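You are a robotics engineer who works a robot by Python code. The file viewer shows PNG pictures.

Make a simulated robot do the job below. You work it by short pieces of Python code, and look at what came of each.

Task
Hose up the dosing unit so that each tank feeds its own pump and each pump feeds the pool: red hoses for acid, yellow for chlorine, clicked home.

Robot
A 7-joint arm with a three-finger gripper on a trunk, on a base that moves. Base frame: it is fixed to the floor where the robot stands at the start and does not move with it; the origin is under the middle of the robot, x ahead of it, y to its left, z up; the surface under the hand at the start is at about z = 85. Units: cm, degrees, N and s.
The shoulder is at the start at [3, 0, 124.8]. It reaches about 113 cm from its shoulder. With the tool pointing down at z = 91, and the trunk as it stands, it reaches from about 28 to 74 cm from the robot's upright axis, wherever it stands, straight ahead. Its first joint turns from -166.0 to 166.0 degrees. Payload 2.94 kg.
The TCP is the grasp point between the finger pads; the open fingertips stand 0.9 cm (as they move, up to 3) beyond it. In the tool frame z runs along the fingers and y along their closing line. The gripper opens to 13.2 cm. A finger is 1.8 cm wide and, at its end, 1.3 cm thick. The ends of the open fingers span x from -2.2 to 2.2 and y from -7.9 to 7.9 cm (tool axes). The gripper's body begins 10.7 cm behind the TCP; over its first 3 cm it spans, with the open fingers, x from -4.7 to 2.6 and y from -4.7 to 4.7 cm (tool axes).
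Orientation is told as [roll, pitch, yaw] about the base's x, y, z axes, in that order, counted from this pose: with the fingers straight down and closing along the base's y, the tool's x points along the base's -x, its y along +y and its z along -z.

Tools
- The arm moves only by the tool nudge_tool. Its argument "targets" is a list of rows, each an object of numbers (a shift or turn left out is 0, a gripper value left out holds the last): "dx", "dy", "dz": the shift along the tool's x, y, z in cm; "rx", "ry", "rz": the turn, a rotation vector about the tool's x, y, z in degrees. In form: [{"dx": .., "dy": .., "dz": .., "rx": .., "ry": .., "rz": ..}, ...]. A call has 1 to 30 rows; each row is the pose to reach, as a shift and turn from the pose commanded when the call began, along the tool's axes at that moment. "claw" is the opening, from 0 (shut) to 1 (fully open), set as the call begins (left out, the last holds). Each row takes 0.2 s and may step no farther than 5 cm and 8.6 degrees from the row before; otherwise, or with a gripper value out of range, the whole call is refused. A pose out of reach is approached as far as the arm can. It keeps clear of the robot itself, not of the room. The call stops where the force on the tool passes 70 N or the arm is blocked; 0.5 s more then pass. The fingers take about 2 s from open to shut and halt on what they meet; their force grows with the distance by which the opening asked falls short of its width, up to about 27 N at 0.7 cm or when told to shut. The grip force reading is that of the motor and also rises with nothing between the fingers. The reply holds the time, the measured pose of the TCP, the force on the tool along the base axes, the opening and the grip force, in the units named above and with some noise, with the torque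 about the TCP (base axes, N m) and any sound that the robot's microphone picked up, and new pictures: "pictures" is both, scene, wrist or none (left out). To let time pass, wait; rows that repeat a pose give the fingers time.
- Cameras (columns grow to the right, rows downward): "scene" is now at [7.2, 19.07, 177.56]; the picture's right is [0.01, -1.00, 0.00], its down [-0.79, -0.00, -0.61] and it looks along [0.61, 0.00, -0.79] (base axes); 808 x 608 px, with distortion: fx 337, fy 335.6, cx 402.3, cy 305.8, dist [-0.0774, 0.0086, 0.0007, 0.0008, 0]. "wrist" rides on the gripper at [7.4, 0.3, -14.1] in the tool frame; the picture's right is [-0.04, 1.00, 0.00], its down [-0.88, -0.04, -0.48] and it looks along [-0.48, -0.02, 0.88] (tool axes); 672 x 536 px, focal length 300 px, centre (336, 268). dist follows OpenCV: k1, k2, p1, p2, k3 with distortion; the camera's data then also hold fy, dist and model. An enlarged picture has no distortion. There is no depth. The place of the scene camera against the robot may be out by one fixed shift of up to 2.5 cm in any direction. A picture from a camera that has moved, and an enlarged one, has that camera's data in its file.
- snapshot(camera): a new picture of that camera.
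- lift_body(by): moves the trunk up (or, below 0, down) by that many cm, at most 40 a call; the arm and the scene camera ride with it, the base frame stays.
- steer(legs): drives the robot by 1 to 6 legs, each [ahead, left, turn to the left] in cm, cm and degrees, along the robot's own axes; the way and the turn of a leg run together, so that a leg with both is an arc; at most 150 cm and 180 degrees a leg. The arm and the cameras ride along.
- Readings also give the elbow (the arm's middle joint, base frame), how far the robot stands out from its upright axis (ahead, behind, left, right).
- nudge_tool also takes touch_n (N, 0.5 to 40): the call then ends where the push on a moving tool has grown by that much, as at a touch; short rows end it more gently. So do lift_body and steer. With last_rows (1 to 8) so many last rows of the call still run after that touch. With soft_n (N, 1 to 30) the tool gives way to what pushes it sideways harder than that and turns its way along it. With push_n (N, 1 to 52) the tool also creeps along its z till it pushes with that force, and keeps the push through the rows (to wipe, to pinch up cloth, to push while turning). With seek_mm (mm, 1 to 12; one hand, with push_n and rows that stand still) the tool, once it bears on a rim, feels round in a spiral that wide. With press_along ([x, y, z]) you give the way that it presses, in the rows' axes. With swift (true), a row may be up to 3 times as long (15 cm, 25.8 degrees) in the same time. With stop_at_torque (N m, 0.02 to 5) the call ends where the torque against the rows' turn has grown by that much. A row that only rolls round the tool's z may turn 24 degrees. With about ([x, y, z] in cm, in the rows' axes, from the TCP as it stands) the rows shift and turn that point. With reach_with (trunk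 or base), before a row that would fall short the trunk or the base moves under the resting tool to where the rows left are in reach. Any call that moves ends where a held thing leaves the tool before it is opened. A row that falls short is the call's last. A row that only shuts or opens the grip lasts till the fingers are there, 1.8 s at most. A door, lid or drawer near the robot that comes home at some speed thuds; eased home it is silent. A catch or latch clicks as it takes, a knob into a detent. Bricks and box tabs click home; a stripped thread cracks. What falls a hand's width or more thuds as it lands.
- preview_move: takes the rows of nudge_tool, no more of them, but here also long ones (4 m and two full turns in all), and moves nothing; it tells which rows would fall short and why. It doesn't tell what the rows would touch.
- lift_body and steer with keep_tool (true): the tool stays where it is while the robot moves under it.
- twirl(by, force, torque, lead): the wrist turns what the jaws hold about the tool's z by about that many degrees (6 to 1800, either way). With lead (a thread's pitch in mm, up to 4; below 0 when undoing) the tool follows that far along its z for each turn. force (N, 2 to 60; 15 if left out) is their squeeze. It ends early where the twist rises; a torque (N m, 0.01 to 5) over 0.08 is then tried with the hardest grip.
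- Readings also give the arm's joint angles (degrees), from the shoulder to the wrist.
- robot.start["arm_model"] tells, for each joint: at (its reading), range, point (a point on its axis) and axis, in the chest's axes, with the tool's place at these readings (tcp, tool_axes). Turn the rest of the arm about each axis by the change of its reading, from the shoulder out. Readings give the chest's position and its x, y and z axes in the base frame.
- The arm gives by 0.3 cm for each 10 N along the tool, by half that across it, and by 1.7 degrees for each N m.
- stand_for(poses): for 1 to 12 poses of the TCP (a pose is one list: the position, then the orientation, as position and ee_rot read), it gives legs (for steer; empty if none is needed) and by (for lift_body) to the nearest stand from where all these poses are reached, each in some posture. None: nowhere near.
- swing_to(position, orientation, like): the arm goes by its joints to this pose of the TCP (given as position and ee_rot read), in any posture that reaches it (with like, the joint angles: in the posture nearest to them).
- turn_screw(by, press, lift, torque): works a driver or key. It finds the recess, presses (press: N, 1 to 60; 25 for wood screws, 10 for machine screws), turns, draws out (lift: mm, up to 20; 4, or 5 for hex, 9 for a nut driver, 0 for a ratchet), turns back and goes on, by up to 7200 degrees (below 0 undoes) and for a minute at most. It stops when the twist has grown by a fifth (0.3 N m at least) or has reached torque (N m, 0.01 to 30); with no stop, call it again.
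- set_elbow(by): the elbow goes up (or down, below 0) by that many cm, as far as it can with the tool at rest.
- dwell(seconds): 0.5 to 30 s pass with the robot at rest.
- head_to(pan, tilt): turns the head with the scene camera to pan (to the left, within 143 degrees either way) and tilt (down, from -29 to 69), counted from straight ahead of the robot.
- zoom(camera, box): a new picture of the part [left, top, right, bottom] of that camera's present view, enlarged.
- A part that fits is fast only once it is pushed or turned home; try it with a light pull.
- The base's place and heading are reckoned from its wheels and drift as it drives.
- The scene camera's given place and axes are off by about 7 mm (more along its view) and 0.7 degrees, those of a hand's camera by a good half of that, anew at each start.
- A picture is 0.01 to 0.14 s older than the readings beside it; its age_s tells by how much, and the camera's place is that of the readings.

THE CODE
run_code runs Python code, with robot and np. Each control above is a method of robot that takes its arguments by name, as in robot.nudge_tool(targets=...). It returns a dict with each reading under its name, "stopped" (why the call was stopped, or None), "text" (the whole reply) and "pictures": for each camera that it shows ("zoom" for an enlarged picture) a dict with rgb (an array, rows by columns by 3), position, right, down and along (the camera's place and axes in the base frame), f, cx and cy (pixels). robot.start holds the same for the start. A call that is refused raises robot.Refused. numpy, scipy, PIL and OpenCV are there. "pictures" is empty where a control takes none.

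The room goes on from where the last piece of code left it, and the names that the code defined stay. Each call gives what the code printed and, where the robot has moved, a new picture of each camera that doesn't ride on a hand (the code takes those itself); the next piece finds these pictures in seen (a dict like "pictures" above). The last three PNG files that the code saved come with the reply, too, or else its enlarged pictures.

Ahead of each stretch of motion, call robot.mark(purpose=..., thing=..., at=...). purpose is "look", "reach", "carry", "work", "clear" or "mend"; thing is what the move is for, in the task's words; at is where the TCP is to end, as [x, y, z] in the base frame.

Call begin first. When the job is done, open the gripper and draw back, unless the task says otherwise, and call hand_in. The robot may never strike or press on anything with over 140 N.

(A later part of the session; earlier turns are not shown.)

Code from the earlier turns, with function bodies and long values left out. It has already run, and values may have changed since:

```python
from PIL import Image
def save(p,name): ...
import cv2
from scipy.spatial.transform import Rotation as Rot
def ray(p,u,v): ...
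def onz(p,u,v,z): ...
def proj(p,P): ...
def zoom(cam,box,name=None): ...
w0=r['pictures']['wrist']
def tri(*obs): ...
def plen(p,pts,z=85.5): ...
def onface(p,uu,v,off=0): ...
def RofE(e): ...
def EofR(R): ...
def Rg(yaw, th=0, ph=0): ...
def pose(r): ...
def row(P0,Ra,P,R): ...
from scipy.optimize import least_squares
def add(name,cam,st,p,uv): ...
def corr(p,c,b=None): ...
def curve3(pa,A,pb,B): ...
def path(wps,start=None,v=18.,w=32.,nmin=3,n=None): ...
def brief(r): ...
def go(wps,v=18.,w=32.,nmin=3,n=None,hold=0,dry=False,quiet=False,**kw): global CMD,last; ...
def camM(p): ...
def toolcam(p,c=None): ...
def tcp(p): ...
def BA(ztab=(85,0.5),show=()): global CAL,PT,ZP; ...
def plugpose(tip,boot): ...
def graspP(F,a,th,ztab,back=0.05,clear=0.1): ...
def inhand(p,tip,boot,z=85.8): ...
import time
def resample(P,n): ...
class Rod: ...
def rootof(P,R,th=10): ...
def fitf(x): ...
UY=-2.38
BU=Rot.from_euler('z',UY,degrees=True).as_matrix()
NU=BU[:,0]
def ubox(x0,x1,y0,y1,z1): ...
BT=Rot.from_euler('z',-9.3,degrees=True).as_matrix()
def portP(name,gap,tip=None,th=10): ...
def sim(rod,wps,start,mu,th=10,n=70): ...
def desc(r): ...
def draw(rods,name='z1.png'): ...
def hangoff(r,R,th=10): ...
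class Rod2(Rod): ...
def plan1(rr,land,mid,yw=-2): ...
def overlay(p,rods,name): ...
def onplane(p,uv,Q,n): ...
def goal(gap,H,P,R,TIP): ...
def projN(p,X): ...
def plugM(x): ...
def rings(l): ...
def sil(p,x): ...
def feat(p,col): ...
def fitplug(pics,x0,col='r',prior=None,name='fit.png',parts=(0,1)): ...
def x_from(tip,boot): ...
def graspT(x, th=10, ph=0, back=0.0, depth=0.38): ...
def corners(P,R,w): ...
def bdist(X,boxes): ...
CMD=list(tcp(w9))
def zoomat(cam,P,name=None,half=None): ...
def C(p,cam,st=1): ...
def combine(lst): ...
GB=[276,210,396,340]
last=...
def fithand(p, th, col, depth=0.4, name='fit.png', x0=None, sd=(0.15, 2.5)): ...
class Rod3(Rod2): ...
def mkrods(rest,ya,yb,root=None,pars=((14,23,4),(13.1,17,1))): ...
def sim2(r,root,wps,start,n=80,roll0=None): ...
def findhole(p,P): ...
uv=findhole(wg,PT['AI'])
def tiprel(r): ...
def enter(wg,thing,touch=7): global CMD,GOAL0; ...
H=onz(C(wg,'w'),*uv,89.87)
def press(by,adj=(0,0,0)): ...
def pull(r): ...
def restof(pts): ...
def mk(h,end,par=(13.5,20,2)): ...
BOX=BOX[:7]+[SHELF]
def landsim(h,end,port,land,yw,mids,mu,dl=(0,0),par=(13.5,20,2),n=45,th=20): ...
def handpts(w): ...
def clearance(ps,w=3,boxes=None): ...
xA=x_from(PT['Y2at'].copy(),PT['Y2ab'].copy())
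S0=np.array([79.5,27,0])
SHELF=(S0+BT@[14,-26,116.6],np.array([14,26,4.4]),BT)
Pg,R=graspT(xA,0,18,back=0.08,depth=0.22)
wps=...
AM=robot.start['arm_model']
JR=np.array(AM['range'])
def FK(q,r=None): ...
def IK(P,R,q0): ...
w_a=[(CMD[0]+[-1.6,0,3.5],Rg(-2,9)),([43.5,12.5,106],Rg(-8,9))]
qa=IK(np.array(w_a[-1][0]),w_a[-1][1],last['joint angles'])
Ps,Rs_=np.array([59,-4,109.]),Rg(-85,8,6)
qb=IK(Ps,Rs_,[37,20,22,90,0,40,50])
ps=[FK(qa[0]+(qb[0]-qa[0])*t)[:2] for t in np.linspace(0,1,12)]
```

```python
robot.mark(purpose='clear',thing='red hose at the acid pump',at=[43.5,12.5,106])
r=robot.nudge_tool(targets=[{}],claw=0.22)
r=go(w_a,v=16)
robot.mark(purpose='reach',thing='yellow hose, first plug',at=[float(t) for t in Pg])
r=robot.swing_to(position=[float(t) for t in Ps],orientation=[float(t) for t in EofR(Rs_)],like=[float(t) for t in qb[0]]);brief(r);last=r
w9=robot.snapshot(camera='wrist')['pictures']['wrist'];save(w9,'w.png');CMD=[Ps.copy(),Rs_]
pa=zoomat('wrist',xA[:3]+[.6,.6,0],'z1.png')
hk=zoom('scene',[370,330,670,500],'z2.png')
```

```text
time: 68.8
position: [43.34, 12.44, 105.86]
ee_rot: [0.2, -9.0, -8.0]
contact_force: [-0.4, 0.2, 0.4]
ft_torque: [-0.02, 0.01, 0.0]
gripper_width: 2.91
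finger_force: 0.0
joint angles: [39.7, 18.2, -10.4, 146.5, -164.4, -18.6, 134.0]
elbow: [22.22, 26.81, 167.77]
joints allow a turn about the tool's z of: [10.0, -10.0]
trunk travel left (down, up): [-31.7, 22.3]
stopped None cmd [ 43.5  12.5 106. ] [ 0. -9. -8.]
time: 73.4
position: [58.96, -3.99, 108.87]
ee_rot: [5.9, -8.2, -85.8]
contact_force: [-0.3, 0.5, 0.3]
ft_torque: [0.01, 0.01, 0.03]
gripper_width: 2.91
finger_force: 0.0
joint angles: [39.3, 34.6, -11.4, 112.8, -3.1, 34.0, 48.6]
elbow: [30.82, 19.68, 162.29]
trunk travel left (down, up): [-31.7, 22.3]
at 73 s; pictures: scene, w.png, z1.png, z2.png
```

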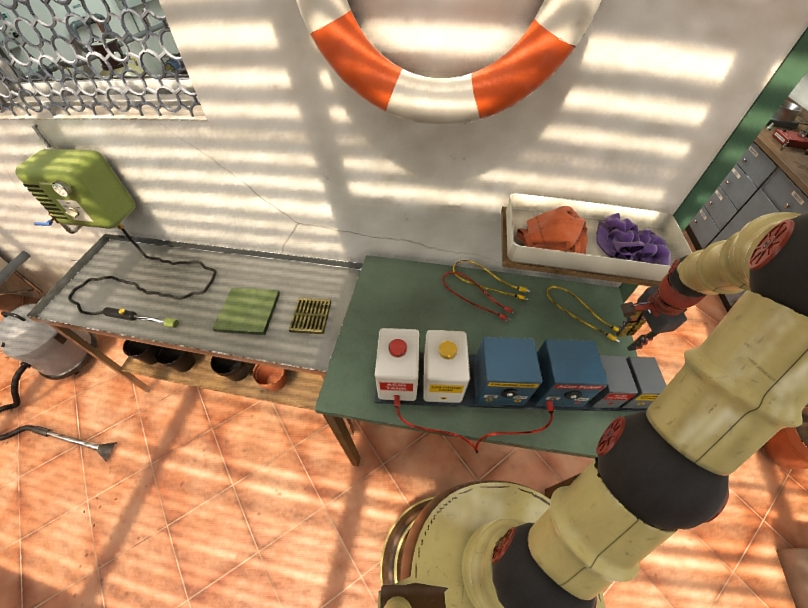

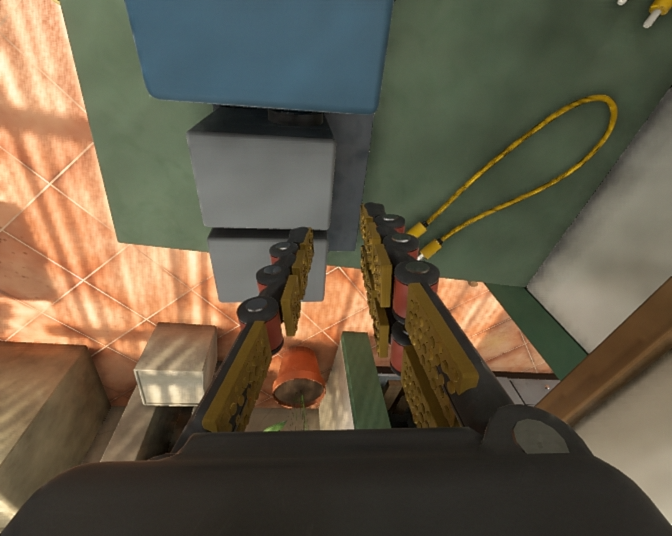

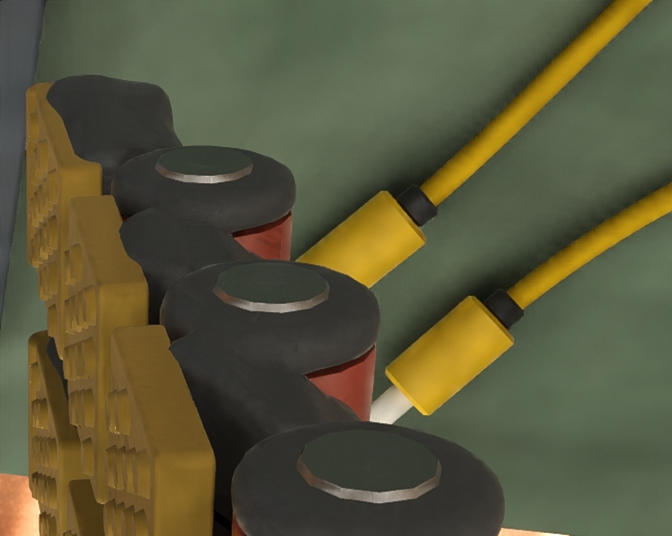

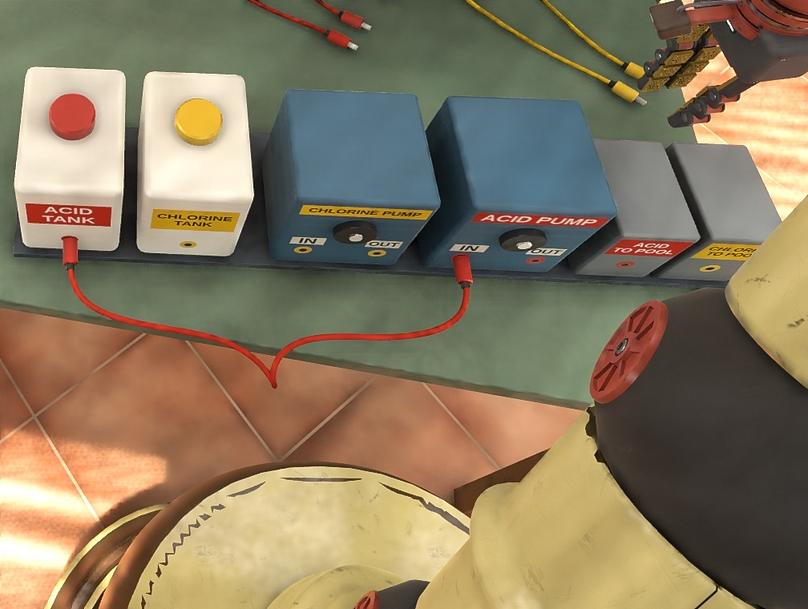

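```python
q=C(w9,'w');im=w9['rgb'].copy()
for z in (112.2,114):
    for t in np.arange(-52,-25,1.):
        P=S0+BT[:,1]*t+[0,0,z]
        if (P-q['position'])@q['along']>2: cv2.circle(im,tuple(int(v) for v in proj(q,P)),2,(0,255,255),-1)
Image.fromarray(im).save('z1.png')
print(onz(pa,428,196,85.8),PT['Y2ab'])
wps=[([66.5,-10,98.5],Rg(-112,2,15)),(Pg-R[:,2]*3.5,R)]
ps=go(wps,dry=True);print(clearance(ps))
```

```text
[ 74.461 -13.752  85.8  ] [ 74.307 -13.904  85.826]
10 every row is in reach
((np.float64(1.85), 7, array([  2.6,   5.3, -16.5,   0. ])), np.float64(2.33))
at 73 s; pictures: scene, z1.png
```

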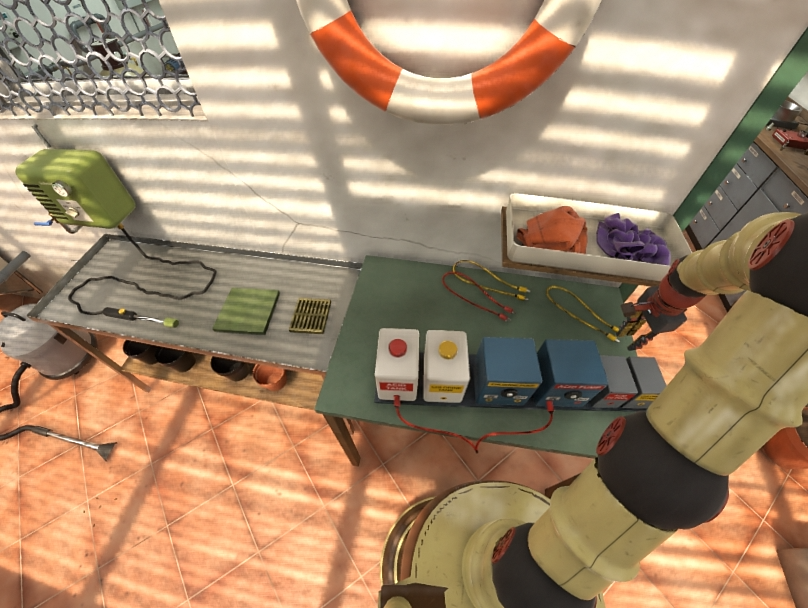

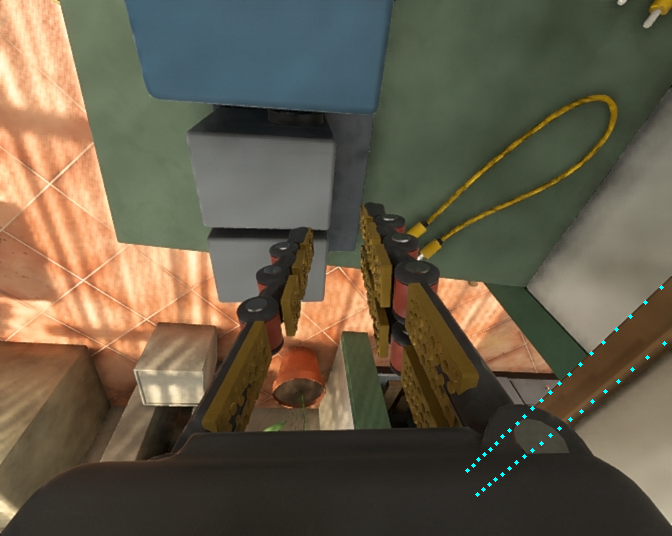

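```python
r=go(wps,v=12,claw=0.18);save(r['w'],'w.png')
pa=zoomat('wrist',xA[:3]+[.6,.6,0])
xA=fitplug([pa],xA+[.15,.15,0,0,0],'y',prior={2:(85.8,0.05),4:(0,1)})
hk=zoomat('scene',[70,-10,103],'z2.png',half=70)
```

```text
time: 76.5
position: [72.19, -13.32, 91.74]
ee_rot: [17.7, 0.1, -132.1]
contact_force: [-0.6, -0.7, 0.4]
ft_torque: [0.01, 0.01, -0.01]
gripper_width: 2.37
finger_force: 0.0
joint angles: [38.8, 60.3, -7.9, 87.3, -2.4, 22.3, 95.6]
elbow: [42.31, 10.98, 146.62]
joints allow a turn about the tool's z of: [70.0, -270.0]
trunk travel left (down, up): [-31.4, 22.6]
stopped None cmd [ 72.204 -13.33   91.773] [  18.      0.   -132.34]
plug [  72.305  -16.21    85.799 -134.088   -0.119] rms 0.35 110
at 76 s; pictures: scene, w.png, fit.png, z2.png
```

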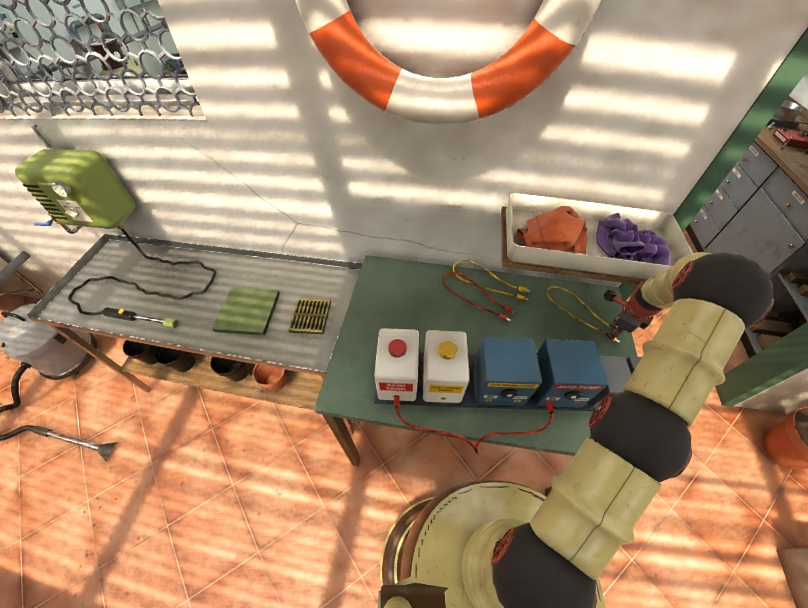

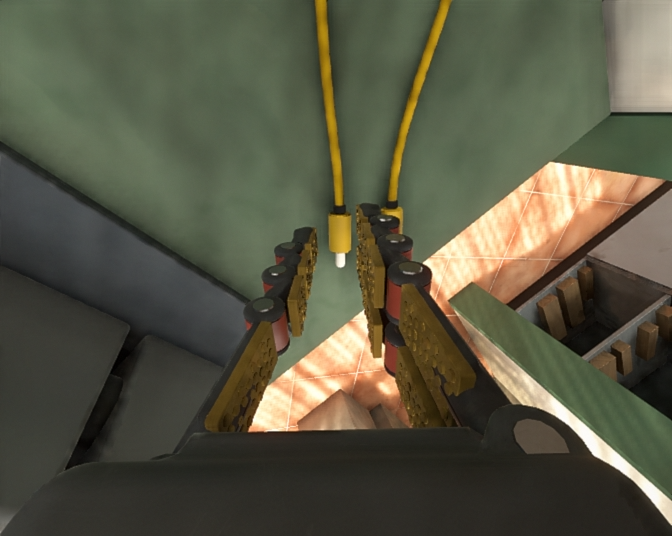

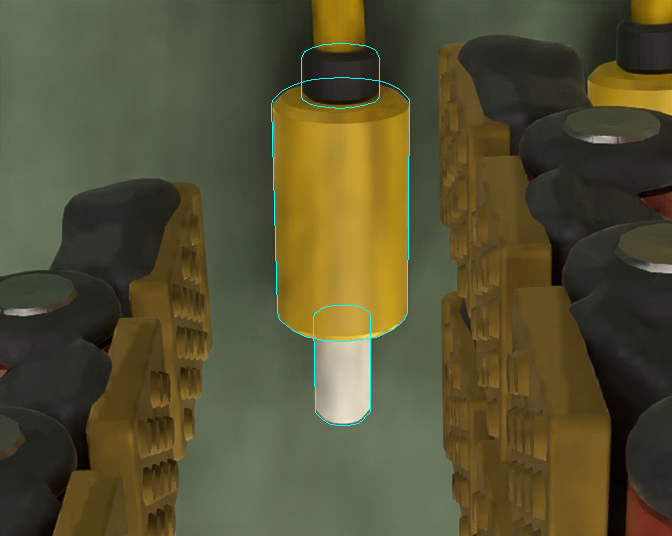

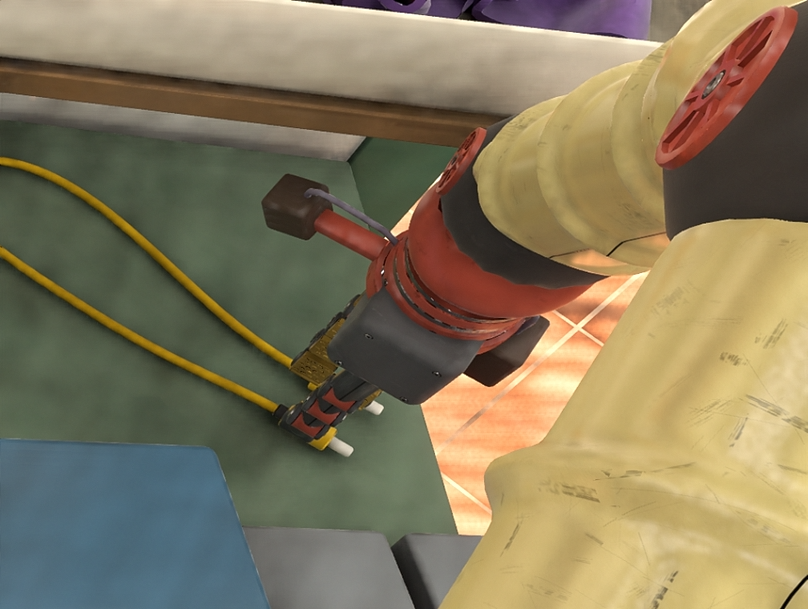

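```python
xA[3]=-133.5;xA[4]=0
Pg,R=graspT(xA,0.5,17.5,back=0.05,depth=0.25);print(Pg,clearance([(Pg,R)],2.4,[SHELF]))
P,Rn=tcp(pa['raw']);off=CMD[0]-P;print(off)
r=go([(Pg+off-R[:,2]*1.5,R),(Pg+off,R)],v=2.5,touch_n=4)
print('rel',R.T@(tcp(r['w'])[0]-Pg),R.T@(np.array(r['position'])-Pg))
wg=zoom('wrist',GB,'z1.png')
r=robot.nudge_tool(targets=[{}],claw=0.04);brief(r);last=r
wg=zoom('wrist',GB);print('rel',R.T@(tcp(wg)[0]-Pg),R.T@(np.array(r['position'])-Pg))
Fh,ah=fithand(wg,0.5,'y',0.22);print(Fh,ah)
```

```text
[ 73.272 -13.99   88.422] ((np.float64(1.25), 0, array([  0. ,   0. , -23. ,   4.2])), np.float64(25.87))
[-0.004  0.044  0.183]
time: 79.2
position: [73.23, -14.08, 88.66]
ee_rot: [17.6, -0.2, -133.8]
contact_force: [-0.3, -0.1, 0.2]
ft_torque: [-0.02, 0.0, -0.01]
gripper_width: 2.37
finger_force: 0.0
joint angles: [38.3, 64.1, -7.4, 83.4, -4.9, 22.2, 99.8]
elbow: [43.45, 10.45, 143.72]
joints allow a turn about the tool's z of: [70.0, -270.0]
trunk travel left (down, up): [-31.4, 22.6]
stopped None cmd [ 73.268 -13.946  88.604] [  17.501   -0.477 -133.65 ]
rel [-0.02  0.01 -0.23] [-0.096  0.102 -0.217]
time: 80.2
position: [73.24, -14.08, 88.63]
ee_rot: [17.6, -0.2, -133.7]
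contact_force: [-0.3, 0.0, 0.2]
mean force: [-0.02, -0.41, -0.11]
ft_torque: [0.0, 0.0, 0.02]
gripper_width: 1.49
finger_force: 20.8
joint angles: [38.3, 64.2, -7.5, 83.3, -4.8, 22.4, 99.8]
elbow: [43.44, 10.51, 143.57]
joints allow a turn about the tool's z of: [70.0, -270.0]
trunk travel left (down, up): [-31.4, 22.6]
rel [-0.014  0.001 -0.206] [-0.089  0.1   -0.186]
plug [ 2.236 -0.055 -2.809  0.576 -0.155] rms 0.84 101
nominal front 2.23
[-2.211 -0.055  2.828] [-1.     0.01   0.011]
at 80 s; pictures: scene, z1.png, fit.png
```

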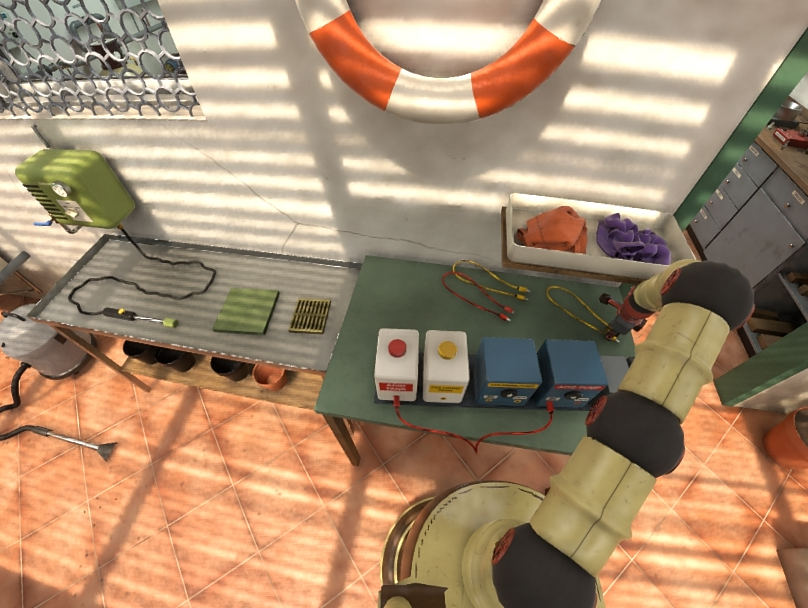

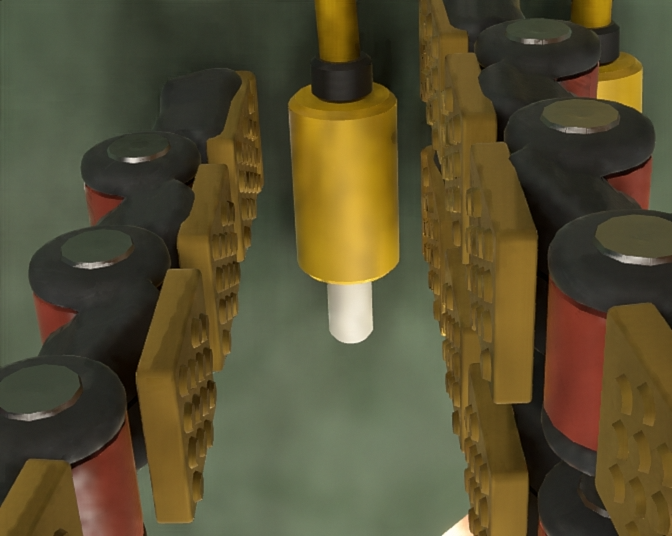

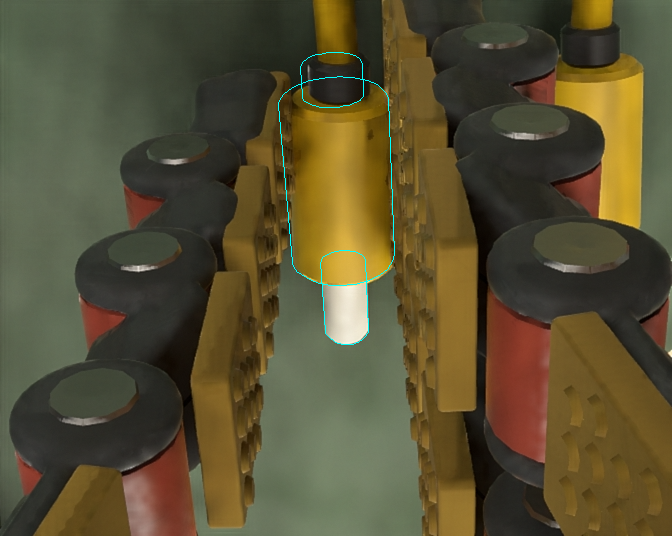

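```python
print([onz(C(w9,'w'),*uv,86.2) for uv in [(356,249),(374,115)]])
x2=np.array([67.2,-13.5,85.8,-106,0]);P2,R2=graspT(x2,0.5,17.5,back=0.05,depth=0.05)
robot.mark(purpose='carry',thing='yellow hose out from under the shelf',at=[float(t) for t in P2])
print(clearance(path([(P2,R2)]),1.5))
r=go([(P2,R2)],v=8,w=25)
wg=zoom('wrist',GB,'z1.png')
robot.mark(purpose='reach',thing='yellow hose, deeper grip on its first plug',at=[float(t) for t in P2])
r=robot.nudge_tool(targets=[{}],claw=0.19);last=r;print(r['gripper_width'],r['contact_force'])
w9=robot.snapshot(camera='wrist')['pictures']['wrist'];save(w9,'w.png')
pa=zoomat('wrist',x2[:3]+[.3,.9,0])
xA=fitplug([pa],x2,'y',prior={2:(85.8,0.05),4:(0,1)})
```

```text
[array([ 64.658, -17.664,  86.2  ]), array([65.174, -0.436, 86.2  ])]
((np.float64(0.21), 5, array([ -1. ,  -4.7, -10.7,   0. ])), np.float64(0.12))
time: 82.1
position: [67.06, -11.05, 88.77]
ee_rot: [17.7, -0.5, -106.3]
contact_force: [0.7, 0.0, 0.4]
ft_torque: [-0.02, 0.0, -0.03]
gripper_width: 1.49
finger_force: 21.5
joint angles: [43.0, 56.6, -3.0, 93.9, 25.3, 17.6, 40.3]
elbow: [39.78, 9.28, 147.41]
joints allow a turn about the tool's z of: [130.0, -210.0]
trunk travel left (down, up): [-31.4, 22.6]
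stopped None cmd [ 66.975 -11.068  88.613] [  17.501   -0.477 -106.15 ]
2.45 [0.5, 0.0, 1.0]
plug [  66.31   -13.5     85.796 -127.919   -0.113] rms 0.43 112
at 84 s; pictures: scene, z1.png, w.png, fit.png
```

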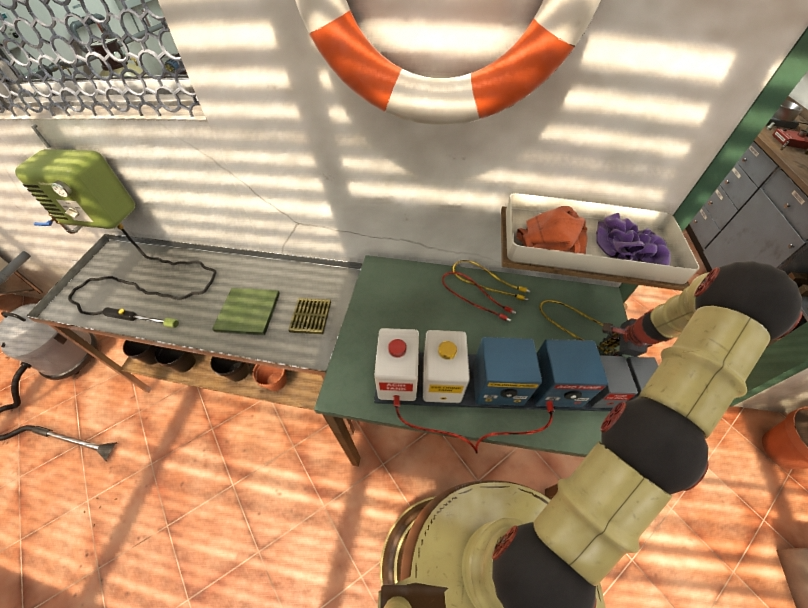

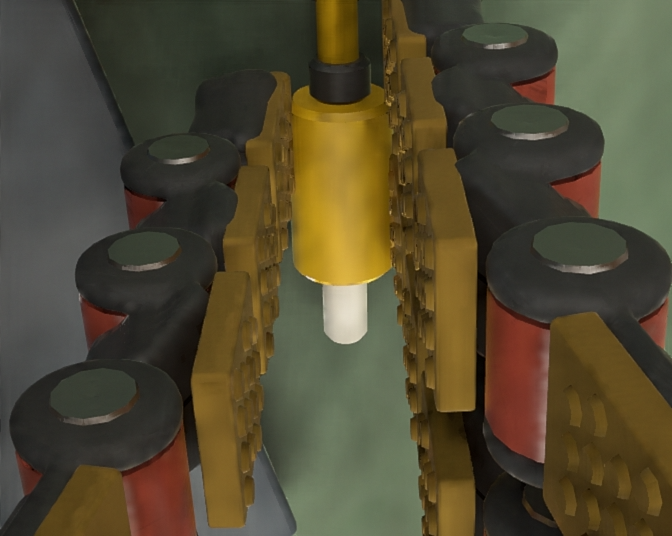

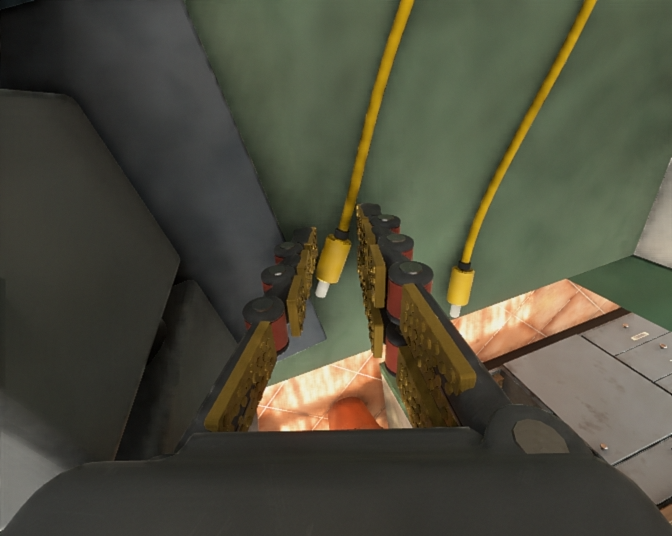

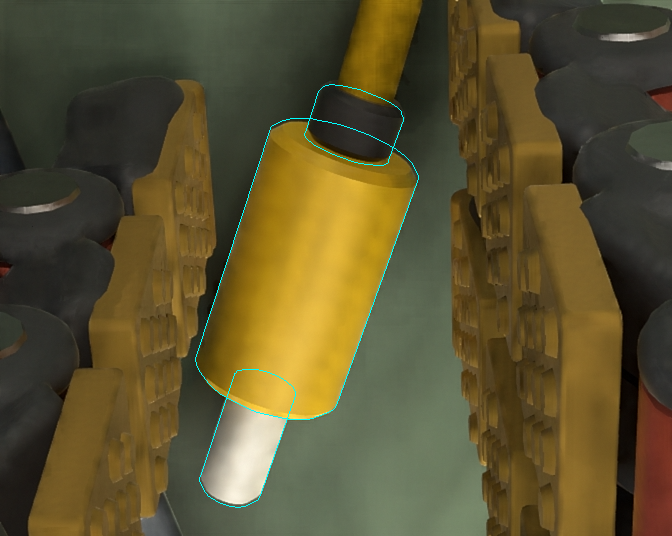

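```python
BOX[1]=ubox(-1,16.6,-17.4,62.5,86.2)
def meas(r=None):
    r=r or last;p=robot.snapshot(camera='wrist')['pictures']['wrist'];P,R=tcp(p);return (P+np.array(r['position']))/2,Rot.from_matrix([R,RofE(r['ee_rot'])]).mean().as_matrix()
xA[4]=0;xA[3]=-126
Pg,R=graspT(xA,7,8,back=0.0,depth=0.36);P,Rn=meas();off=CMD[0]-P;print(off,Pg)
ps=path([(Pg,R)],n=8);cl=clearance(ps,2.45);print(cl,clearance(ps,2.45,[SHELF]),bdist(corners(Pg,R,2.45),BOX).round(2))
assert cl[0][0]>0.3 and clearance(ps,2.45,[SHELF])[0][0]>1.3
r=go([(Pg+off,R)],v=2.5,w=20,touch_n=5)
print('rel',R.T@(meas()[0]-Pg))
wg=zoom('wrist',GB,'z1.png')
if not r['stopped']:
    r=robot.nudge_tool(targets=[{}],claw=0.04);brief(r);last=r
    wg=zoom('wrist',GB);Fh,ah=fithand(wg,7,'y',0.36);print(Fh,ah)
```

```text
[-0.038  0.038 -0.024] [ 67.513 -11.224  88.388]
((np.float64(0.25), 0, array([ -1. ,  -4.7, -10.7,   0. ])), np.float64(-0.03)) ((np.float64(2.79), 7, array([  0. ,   0. , -26.8,   4.7])), np.float64(25.88)) [ 0.16 -0.02  0.38  0.2   0.34  0.53  0.56  0.74  0.66  0.84  0.88  1.06]
Traceback (most recent call last):
  File "code56", line 7, in <module>
    assert cl[0][0]>0.3 and clearance(ps,2.45,[SHELF])[0][0]>1.3
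           ^^^^^^^^^^^^^^^^^^^^^^^^^^^^^^^^^^^^^^^^^^^^^^^^^^^^^
AssertionError
at 84 s; pictures: none, as the robot has not moved
```

```python
Pg,R=graspT(xA,7,5.5,back=0.0,depth=0.37)
ps=path([(Pg,R)],n=8);print(clearance(ps[3:],2.45),clearance(ps,2.45,[SHELF]),bdist(corners(Pg,R,2.45),BOX).round(2))
assert clearance(ps,2.45,[SHELF])[0][0]>1.3
r=go([(Pg+off,R)],v=2.5,w=20,touch_n=5)
print('rel',R.T@(meas()[0]-Pg))
wg=zoom('wrist',GB,'z1.png')
if not r['stopped']:
    r=robot.nudge_tool(targets=[{}],claw=0.04);brief(r);last=r
    wg=zoom('wrist',GB);Fh,ah=fithand(wg,7,'y',0.36);print(Fh,ah)
```

```text
((np.float64(0.54), 0, array([ 0.   , -2.275,  0.3  ,  1.1  ])), np.float64(0.01)) ((np.float64(1.66), 7, array([  0. ,   0. , -26.8,   4.7])), np.float64(25.88)) [0.2  0.08 0.42 0.28 0.28 0.4  0.5  0.62 0.59 0.72 0.81 0.94]
time: 85.9
position: [67.5, -11.18, 88.44]
ee_rot: [5.2, -6.9, -126.6]
contact_force: [-0.3, 0.3, -0.4]
ft_torque: [-0.03, 0.01, -0.01]
gripper_width: 2.45
finger_force: 0.0
joint angles: [37.6, 62.2, -6.0, 84.2, -12.0, 34.6, 98.4]
elbow: [43.57, 11.04, 144.62]
joints allow a turn about the tool's z of: [70.0, -270.0]
trunk travel left (down, up): [-31.4, 22.6]
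stopped None cmd [ 67.568 -11.253  88.368] [   5.541   -6.968 -126.674]
rel [-0.009 -0.213 -0.013]
time: 86.8
position: [67.63, -11.25, 88.47]
ee_rot: [5.5, -6.7, -126.5]
contact_force: [-0.1, -1.0, -1.4]
mean force: [0.2, -0.12, 0.04]
ft_torque: [-0.01, -0.02, 0.01]
gripper_width: 1.58
finger_force: 25.0
joint angles: [37.7, 62.0, -6.0, 84.3, -11.6, 34.2, 98.1]
elbow: [43.42, 10.94, 144.32]
joints allow a turn about the tool's z of: [70.0, -270.0]
trunk travel left (down, up): [-31.4, 22.6]
plug [ 2.586 -0.094 -2.634 -2.227 -0.052] rms 0.71 107
nominal front 2.55
[-2.246 -0.094  2.929] [-0.992 -0.039  0.123]
at 87 s; pictures: scene, z1.png, fit.png
```

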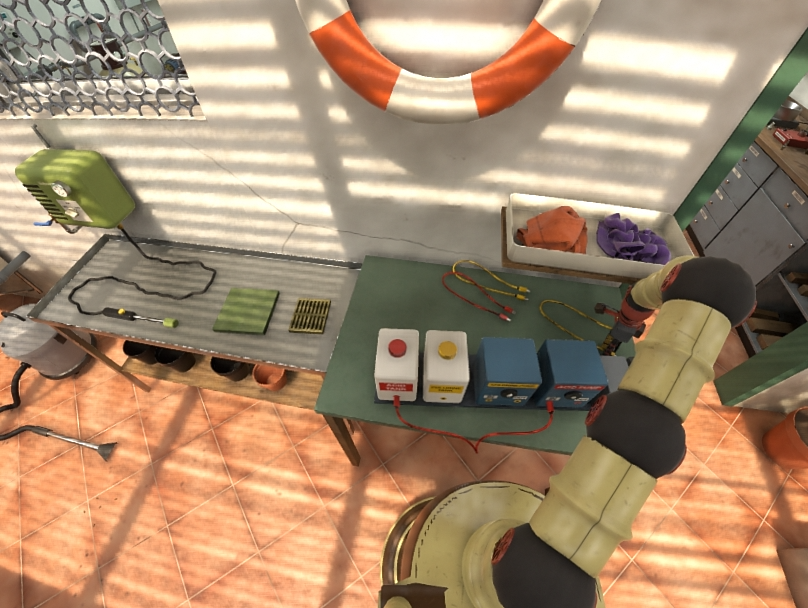

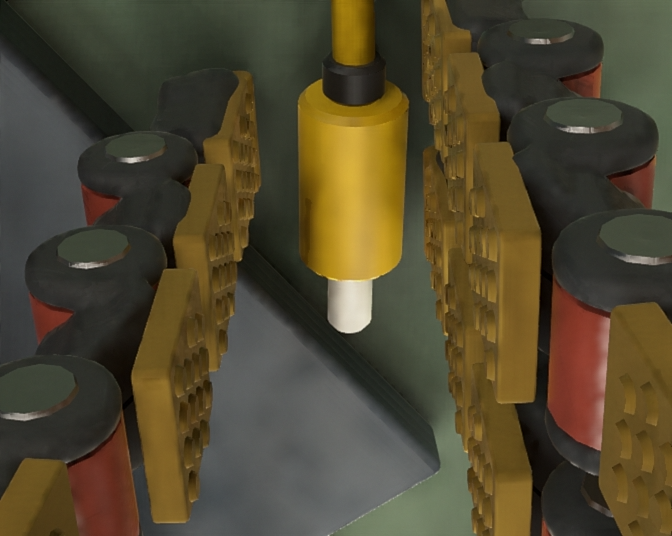

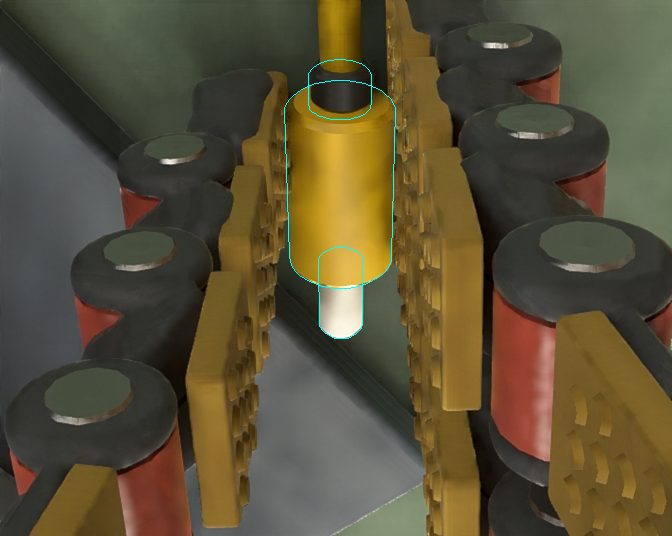

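```python
TH=8;TIP=Fh+1.38*ah
ry=mk('Y2','a');xs=np.array([72.3,-16.2,85.8,-133.5,0])
ry,_=sim(ry,[graspT(x2,TH),graspT(xA,TH)],graspT(xs,TH),0.4,TH,n=30);print(desc(ry),onz(C(w9,'w'),461,287,85.8))
Rl=Rg(-3,18);ho=hangoff(mk('Y2','a'),Rl,TH);print(ho)
Pl=np.array([45,-6,85.2])-ho
lift=[([67,-10.5,94],Rg(-112,9,6)),([65,-9,112],Rg(-85,14,3)),([66,-10,134],Rg(-50,20)),([67,-11,150],Rg(-20,22)),([64,-11,159],Rg(-6,22)),(Pl+[0,0,17.5],Rl)]
ps=go(lift,v=16,dry=True);print(clearance(ps,1.6))
r_,trk=sim(ry,lift,graspT(xA,TH),0.4,TH,n=70)
for X in trk[::4]: print(X[-2].round(1),'shelf',bdist(X,[SHELF]).min().round(1),'unit',bdist(X,BOX[2:7]).min().round(1))
```

```text
B [ 76.  -19.2  85.8] yaw -110 pitch 3 edge 43.3 face -28.2 zmin 85 [ 75.75  -19.593  85.8  ]
[ -6.627   4.185 -55.487]
29 every row is in reach
((np.float64(1.22), 0, array([ 0.  , -1.85,  0.3 ,  1.1 ])), np.float64(0.36))
[ 75.7 -20.2  85.8] shelf 23.4 unit 8.7
[ 75.7 -20.2  85.8] shelf 23.4 unit 8.5
[ 75.7 -20.2  85.8] shelf 21.5 unit 7.9
[ 76.  -20.3  85.8] shelf 17.4 unit 7.0
[ 76.3 -20.3  85.7] shelf 13.1 unit 6.9
[ 76.4 -20.3  85.7] shelf 9.8 unit 3.2
[ 76.5 -20.2  85.7] shelf 8.6 unit 0.3
[ 76.5 -20.2  85.8] shelf 8.4 unit 1.0
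[ 76.4 -19.9  86. ] shelf 8.5 unit 0.3
[ 75.6 -16.3  86.3] shelf 11.1 unit 2.9
[ 73.2 -10.6  86.5] shelf 12.7 unit 5.5
[65.5 -4.8 87.8] shelf 13.3 unit 3.3
[62.9 -4.7 92.9] shelf 12.9 unit 0.3
[61.7 -5.5 98.4] shelf 12.7 unit 1.8
[ 59.   -6.3 104.2] shelf 14.8 unit 5.6
[ 55.5  -6.5 104.7] shelf 18.0 unit 6.1
[ 49.6  -6.3 104.5] shelf 23.8 unit 5.9
[ 45.2  -6.  104.1] shelf 28.2 unit 6.4
[ 45.   -5.9 104.1] shelf 28.4 unit 6.4
[ 45.   -5.9 104.1] shelf 28.4 unit 6.4
at 87 s; pictures: scene
```

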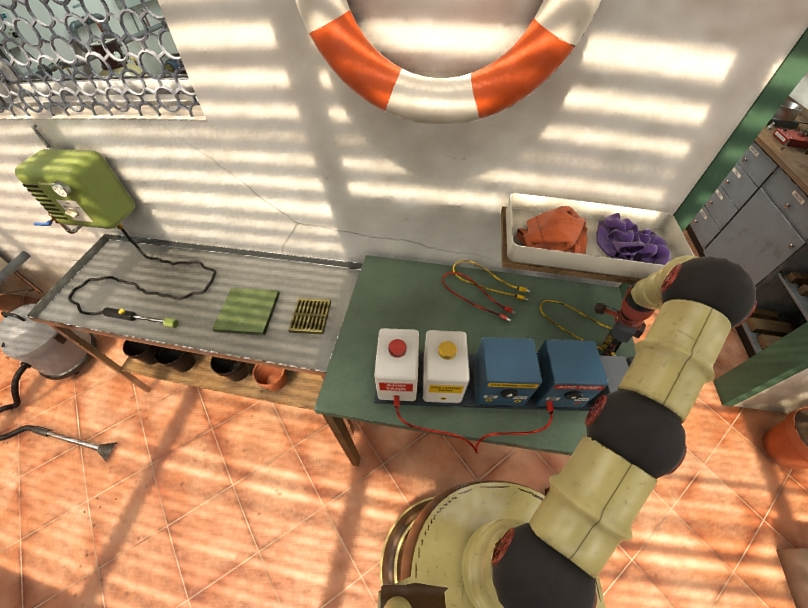

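```python
lift=[([67,-10.5,94],Rg(-118,9,6)),([65,-9.5,112],Rg(-102,13,3)),([67.5,-10.5,134],Rg(-78,19)),([69,-11.5,150],Rg(-45,22)),([64,-11.5,160],Rg(-18,22)),(Pl+[-0.5,0,17.5],Rl)]
ps=go(lift,v=16,dry=True);cl=clearance(ps,1.6);print(cl)
r_,trk=sim(ry,lift,graspT(xA,TH),0.4,TH,n=70)
print([(bdist(X,[SHELF]).min().round(1),bdist(X,BOX[2:7]).min().round(1)) for X in trk[::5]])
assert cl[0][0]>1
robot.mark(purpose='carry',thing='yellow hose to the chlorine-to-pool port',at=[float(t) for t in portP('CP',1.3,TIP,TH)[0]])
r=go(lift,n=30)
pb=zoomat('scene',r_.X[-2],'z1.png',half=50);print(proj(pb,r_.X[-2]))
wg=zoom('wrist',GB);Fh,ah=fithand(wg,TH,'y',0.36);print(Fh,ah)
```

```text
30 every row is in reach
((np.float64(1.29), 0, array([ 0.  , -1.85,  0.3 ,  1.1 ])), np.float64(0.44))
[(np.float64(23.4), np.float64(8.7)), (np.float64(22.3), np.float64(8.1)), (np.float64(16.1), np.float64(6.9)), (np.float64(11.0), np.float64(6.8)), (np.float64(8.3), np.float64(1.5)), (np.float64(7.6), np.float64(0.5)), (np.float64(7.8), np.float64(3.8)), (np.float64(9.0), np.float64(7.6)), (np.float64(10.8), np.float64(8.6)), (np.float64(9.4), np.float64(5.9)), (np.float64(9.4), np.float64(4.7)), (np.float64(12.7), np.float64(6.5)), (np.float64(17.7), np.float64(7.1)), (np.float64(25.9), np.float64(6.3)), (np.float64(28.9), np.float64(6.7)), (np.float64(28.9), np.float64(6.7))]
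time: 93.8
position: [51.02, -10.1, 158.14]
ee_rot: [-0.1, -18.0, -3.2]
contact_force: [-0.9, 0.2, -0.3]
ft_torque: [-0.03, -0.03, 0.0]
gripper_width: 1.58
finger_force: 25.2
joint angles: [55.5, 26.8, -19.5, 63.9, 14.2, 97.1, -48.9]
elbow: [21.05, 21.91, 166.82]
joints allow a turn about the tool's z of: [220.0, -120.0]
trunk travel left (down, up): [-31.4, 22.6]
stopped None cmd [ 51.127 -10.185 158.187] [  0. -18.  -3.]
[397.593 300.316]
plug [ 2.666 -0.099 -2.646 -2.277  0.471] rms 0.8 101
nominal front 2.6
[-2.271 -0.099  2.991] [-0.991 -0.04   0.131]
at 95 s; pictures: scene, z1.png, fit.png
```

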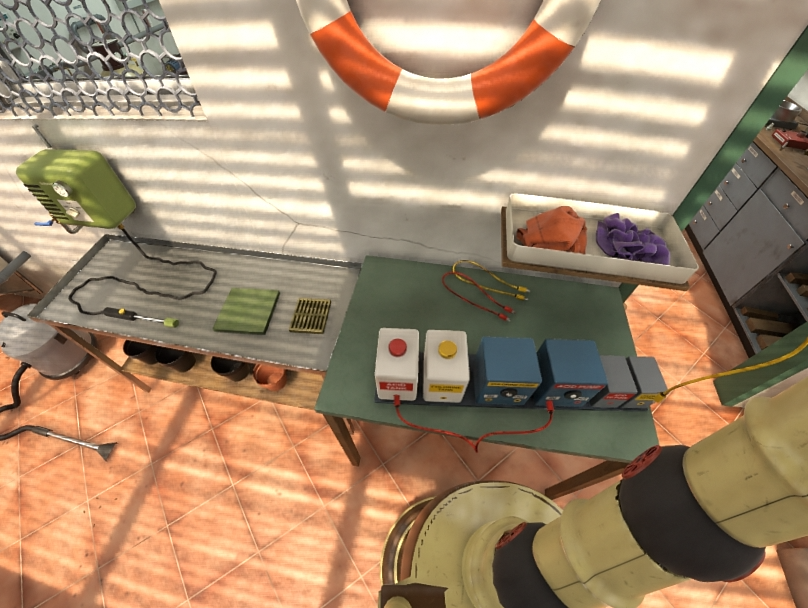

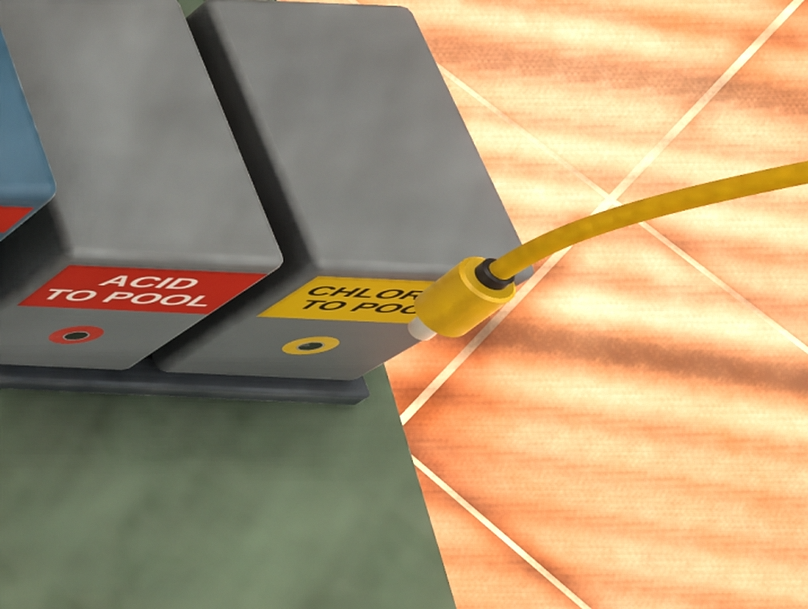

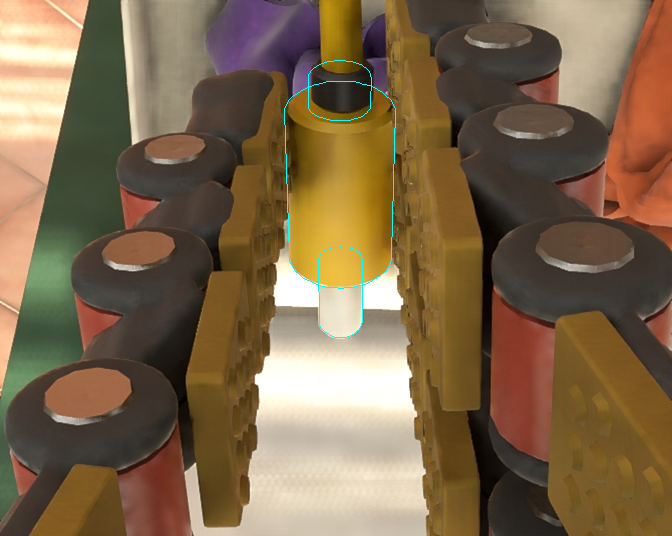

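```python
def track(Pc,col='y',n=6,dt=0.25,half=50):
    out=[]
    for i in range(n):
        p=zoomat('scene',Pc,half=half);f=feat(p,col)[0];m=(f>110).astype(np.uint8);d=cv2.distanceTransform(m,cv2.DIST_L2,3);j=np.unravel_index(d.argmax(),d.shape)
        out.append(onz(p,j[1],j[0],Pc[2]));time.sleep(dt)
    save(p,'z1.png');print(np.array(out).round(1));return np.array(out)
Bc=(r_.X[-2]+r_.X[-3])/2;print(Bc);track(Bc,n=5)
TIP=Fh+1.38*ah
def portP(name,gap,tip=None,th=10,dy=0):
    R=Rg(UY+dy,th);return PT[name]+DP-NU*gap-R@(TIP if tip is None else tip),R
DP=np.array([0.1,0.15,0.0])
Pe,Re=portP('CP',1.3,TIP,TH,1.5)
down=[(Pl+[0.8,0,0],Rl),(Pe+[2,0.5,28],Rg(-2,7)),(Pe+[0,0,13],Rg(-2,5)),(Pe,Re)]
ps=go(down,v=14,dry=True);print(clearance(ps,1.6))
rh=r_
for mu in (0.33,0.4,0.5):
    r_,trk=sim(rh,down,CMD,mu,TH,n=60);print(desc(r_))
```

```text
[ 44.524  -5.905 105.098]
[[ 43.4  -6.3 105.1]
 [ 43.4  -6.3 105.1]
 [ 43.4  -6.3 105.1]
 [ 43.4  -6.3 105.1]
 [ 43.4  -6.3 105.1]]
27 every row is in reach
((np.float64(2.76), 22, array([-1.3 ,  1.85,  0.3 ,  1.1 ])), np.float64(2.58))
B [42.6 -0.5 85.9] yaw 33 pitch -4 edge 7.3 face 6.0 zmin 75
B [43.7 -3.3 85.8] yaw 24 pitch -3 edge 8.8 face 4.8 zmin 75
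B [44.2 -4.6 85.8] yaw 27 pitch -3 edge 9.5 face 4.2 zmin 76
at 95 s; pictures: scene, z1.png
```

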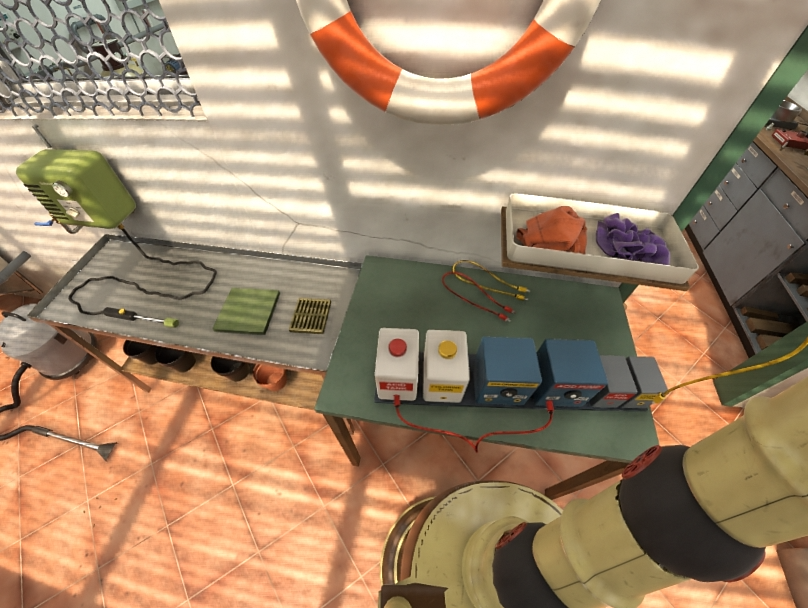

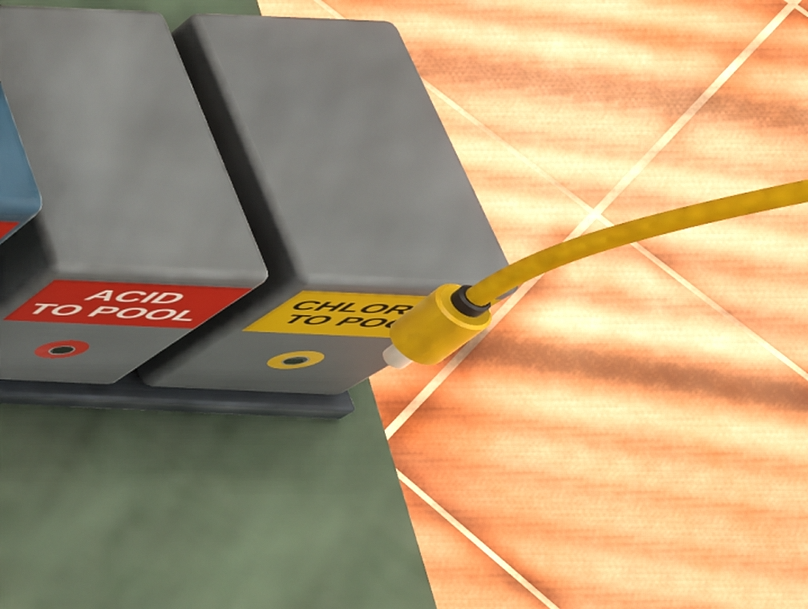

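```python
down[0]=(Pl+[1.3,0,0],Rl)
r=go(down,v=14);save(r['w'],'w.png')
def lookport(name,col,th,depth,z=89.8):
    global wg,Fh,ah,TIP,H,uv
    wg=zoom('wrist',GB);Fh,ah=fithand(wg,th,col,depth);TIP=Fh+1.38*ah
    uv=findhole(wg,PT[name]+DP);H=onz(C(wg,'w'),*uv,z);P,R=tcp(wg);print('H',H,'map',PT[name]+DP,'tip',P+R@TIP,'axis',BU.T@R@ah)
lookport('CP','y',TH,0.36)
```

```text
time: 101.6
position: [42.8, -12.87, 92.36]
ee_rot: [0.2, -7.7, -0.7]
contact_force: [0.0, -0.6, -1.5]
ft_torque: [0.04, 0.0, 0.02]
gripper_width: 1.58
finger_force: 25.1
joint angles: [60.3, 36.1, 14.7, 102.1, 16.9, 24.1, -74.7]
elbow: [27.73, 6.92, 154.04]
joints allow a turn about the tool's z of: [240.0, -100.0]
trunk travel left (down, up): [-31.4, 22.6]
stopped None cmd [ 42.919 -12.807  92.414] [-0.   -8.   -0.88]
plug [ 2.678 -0.1   -2.622 -2.485  0.324] rms 0.71 107
nominal front 2.6
hole px [336.387 395.957] pred [347.839 394.142] size [0.8  0.53]
H [ 48.27  -13.273  89.8  ] map [ 48.259 -13.077  89.779] tip [ 46.845 -13.133  89.701] axis [ 1.    -0.014  0.003]
at 102 s; pictures: scene, w.png, fit.png
```

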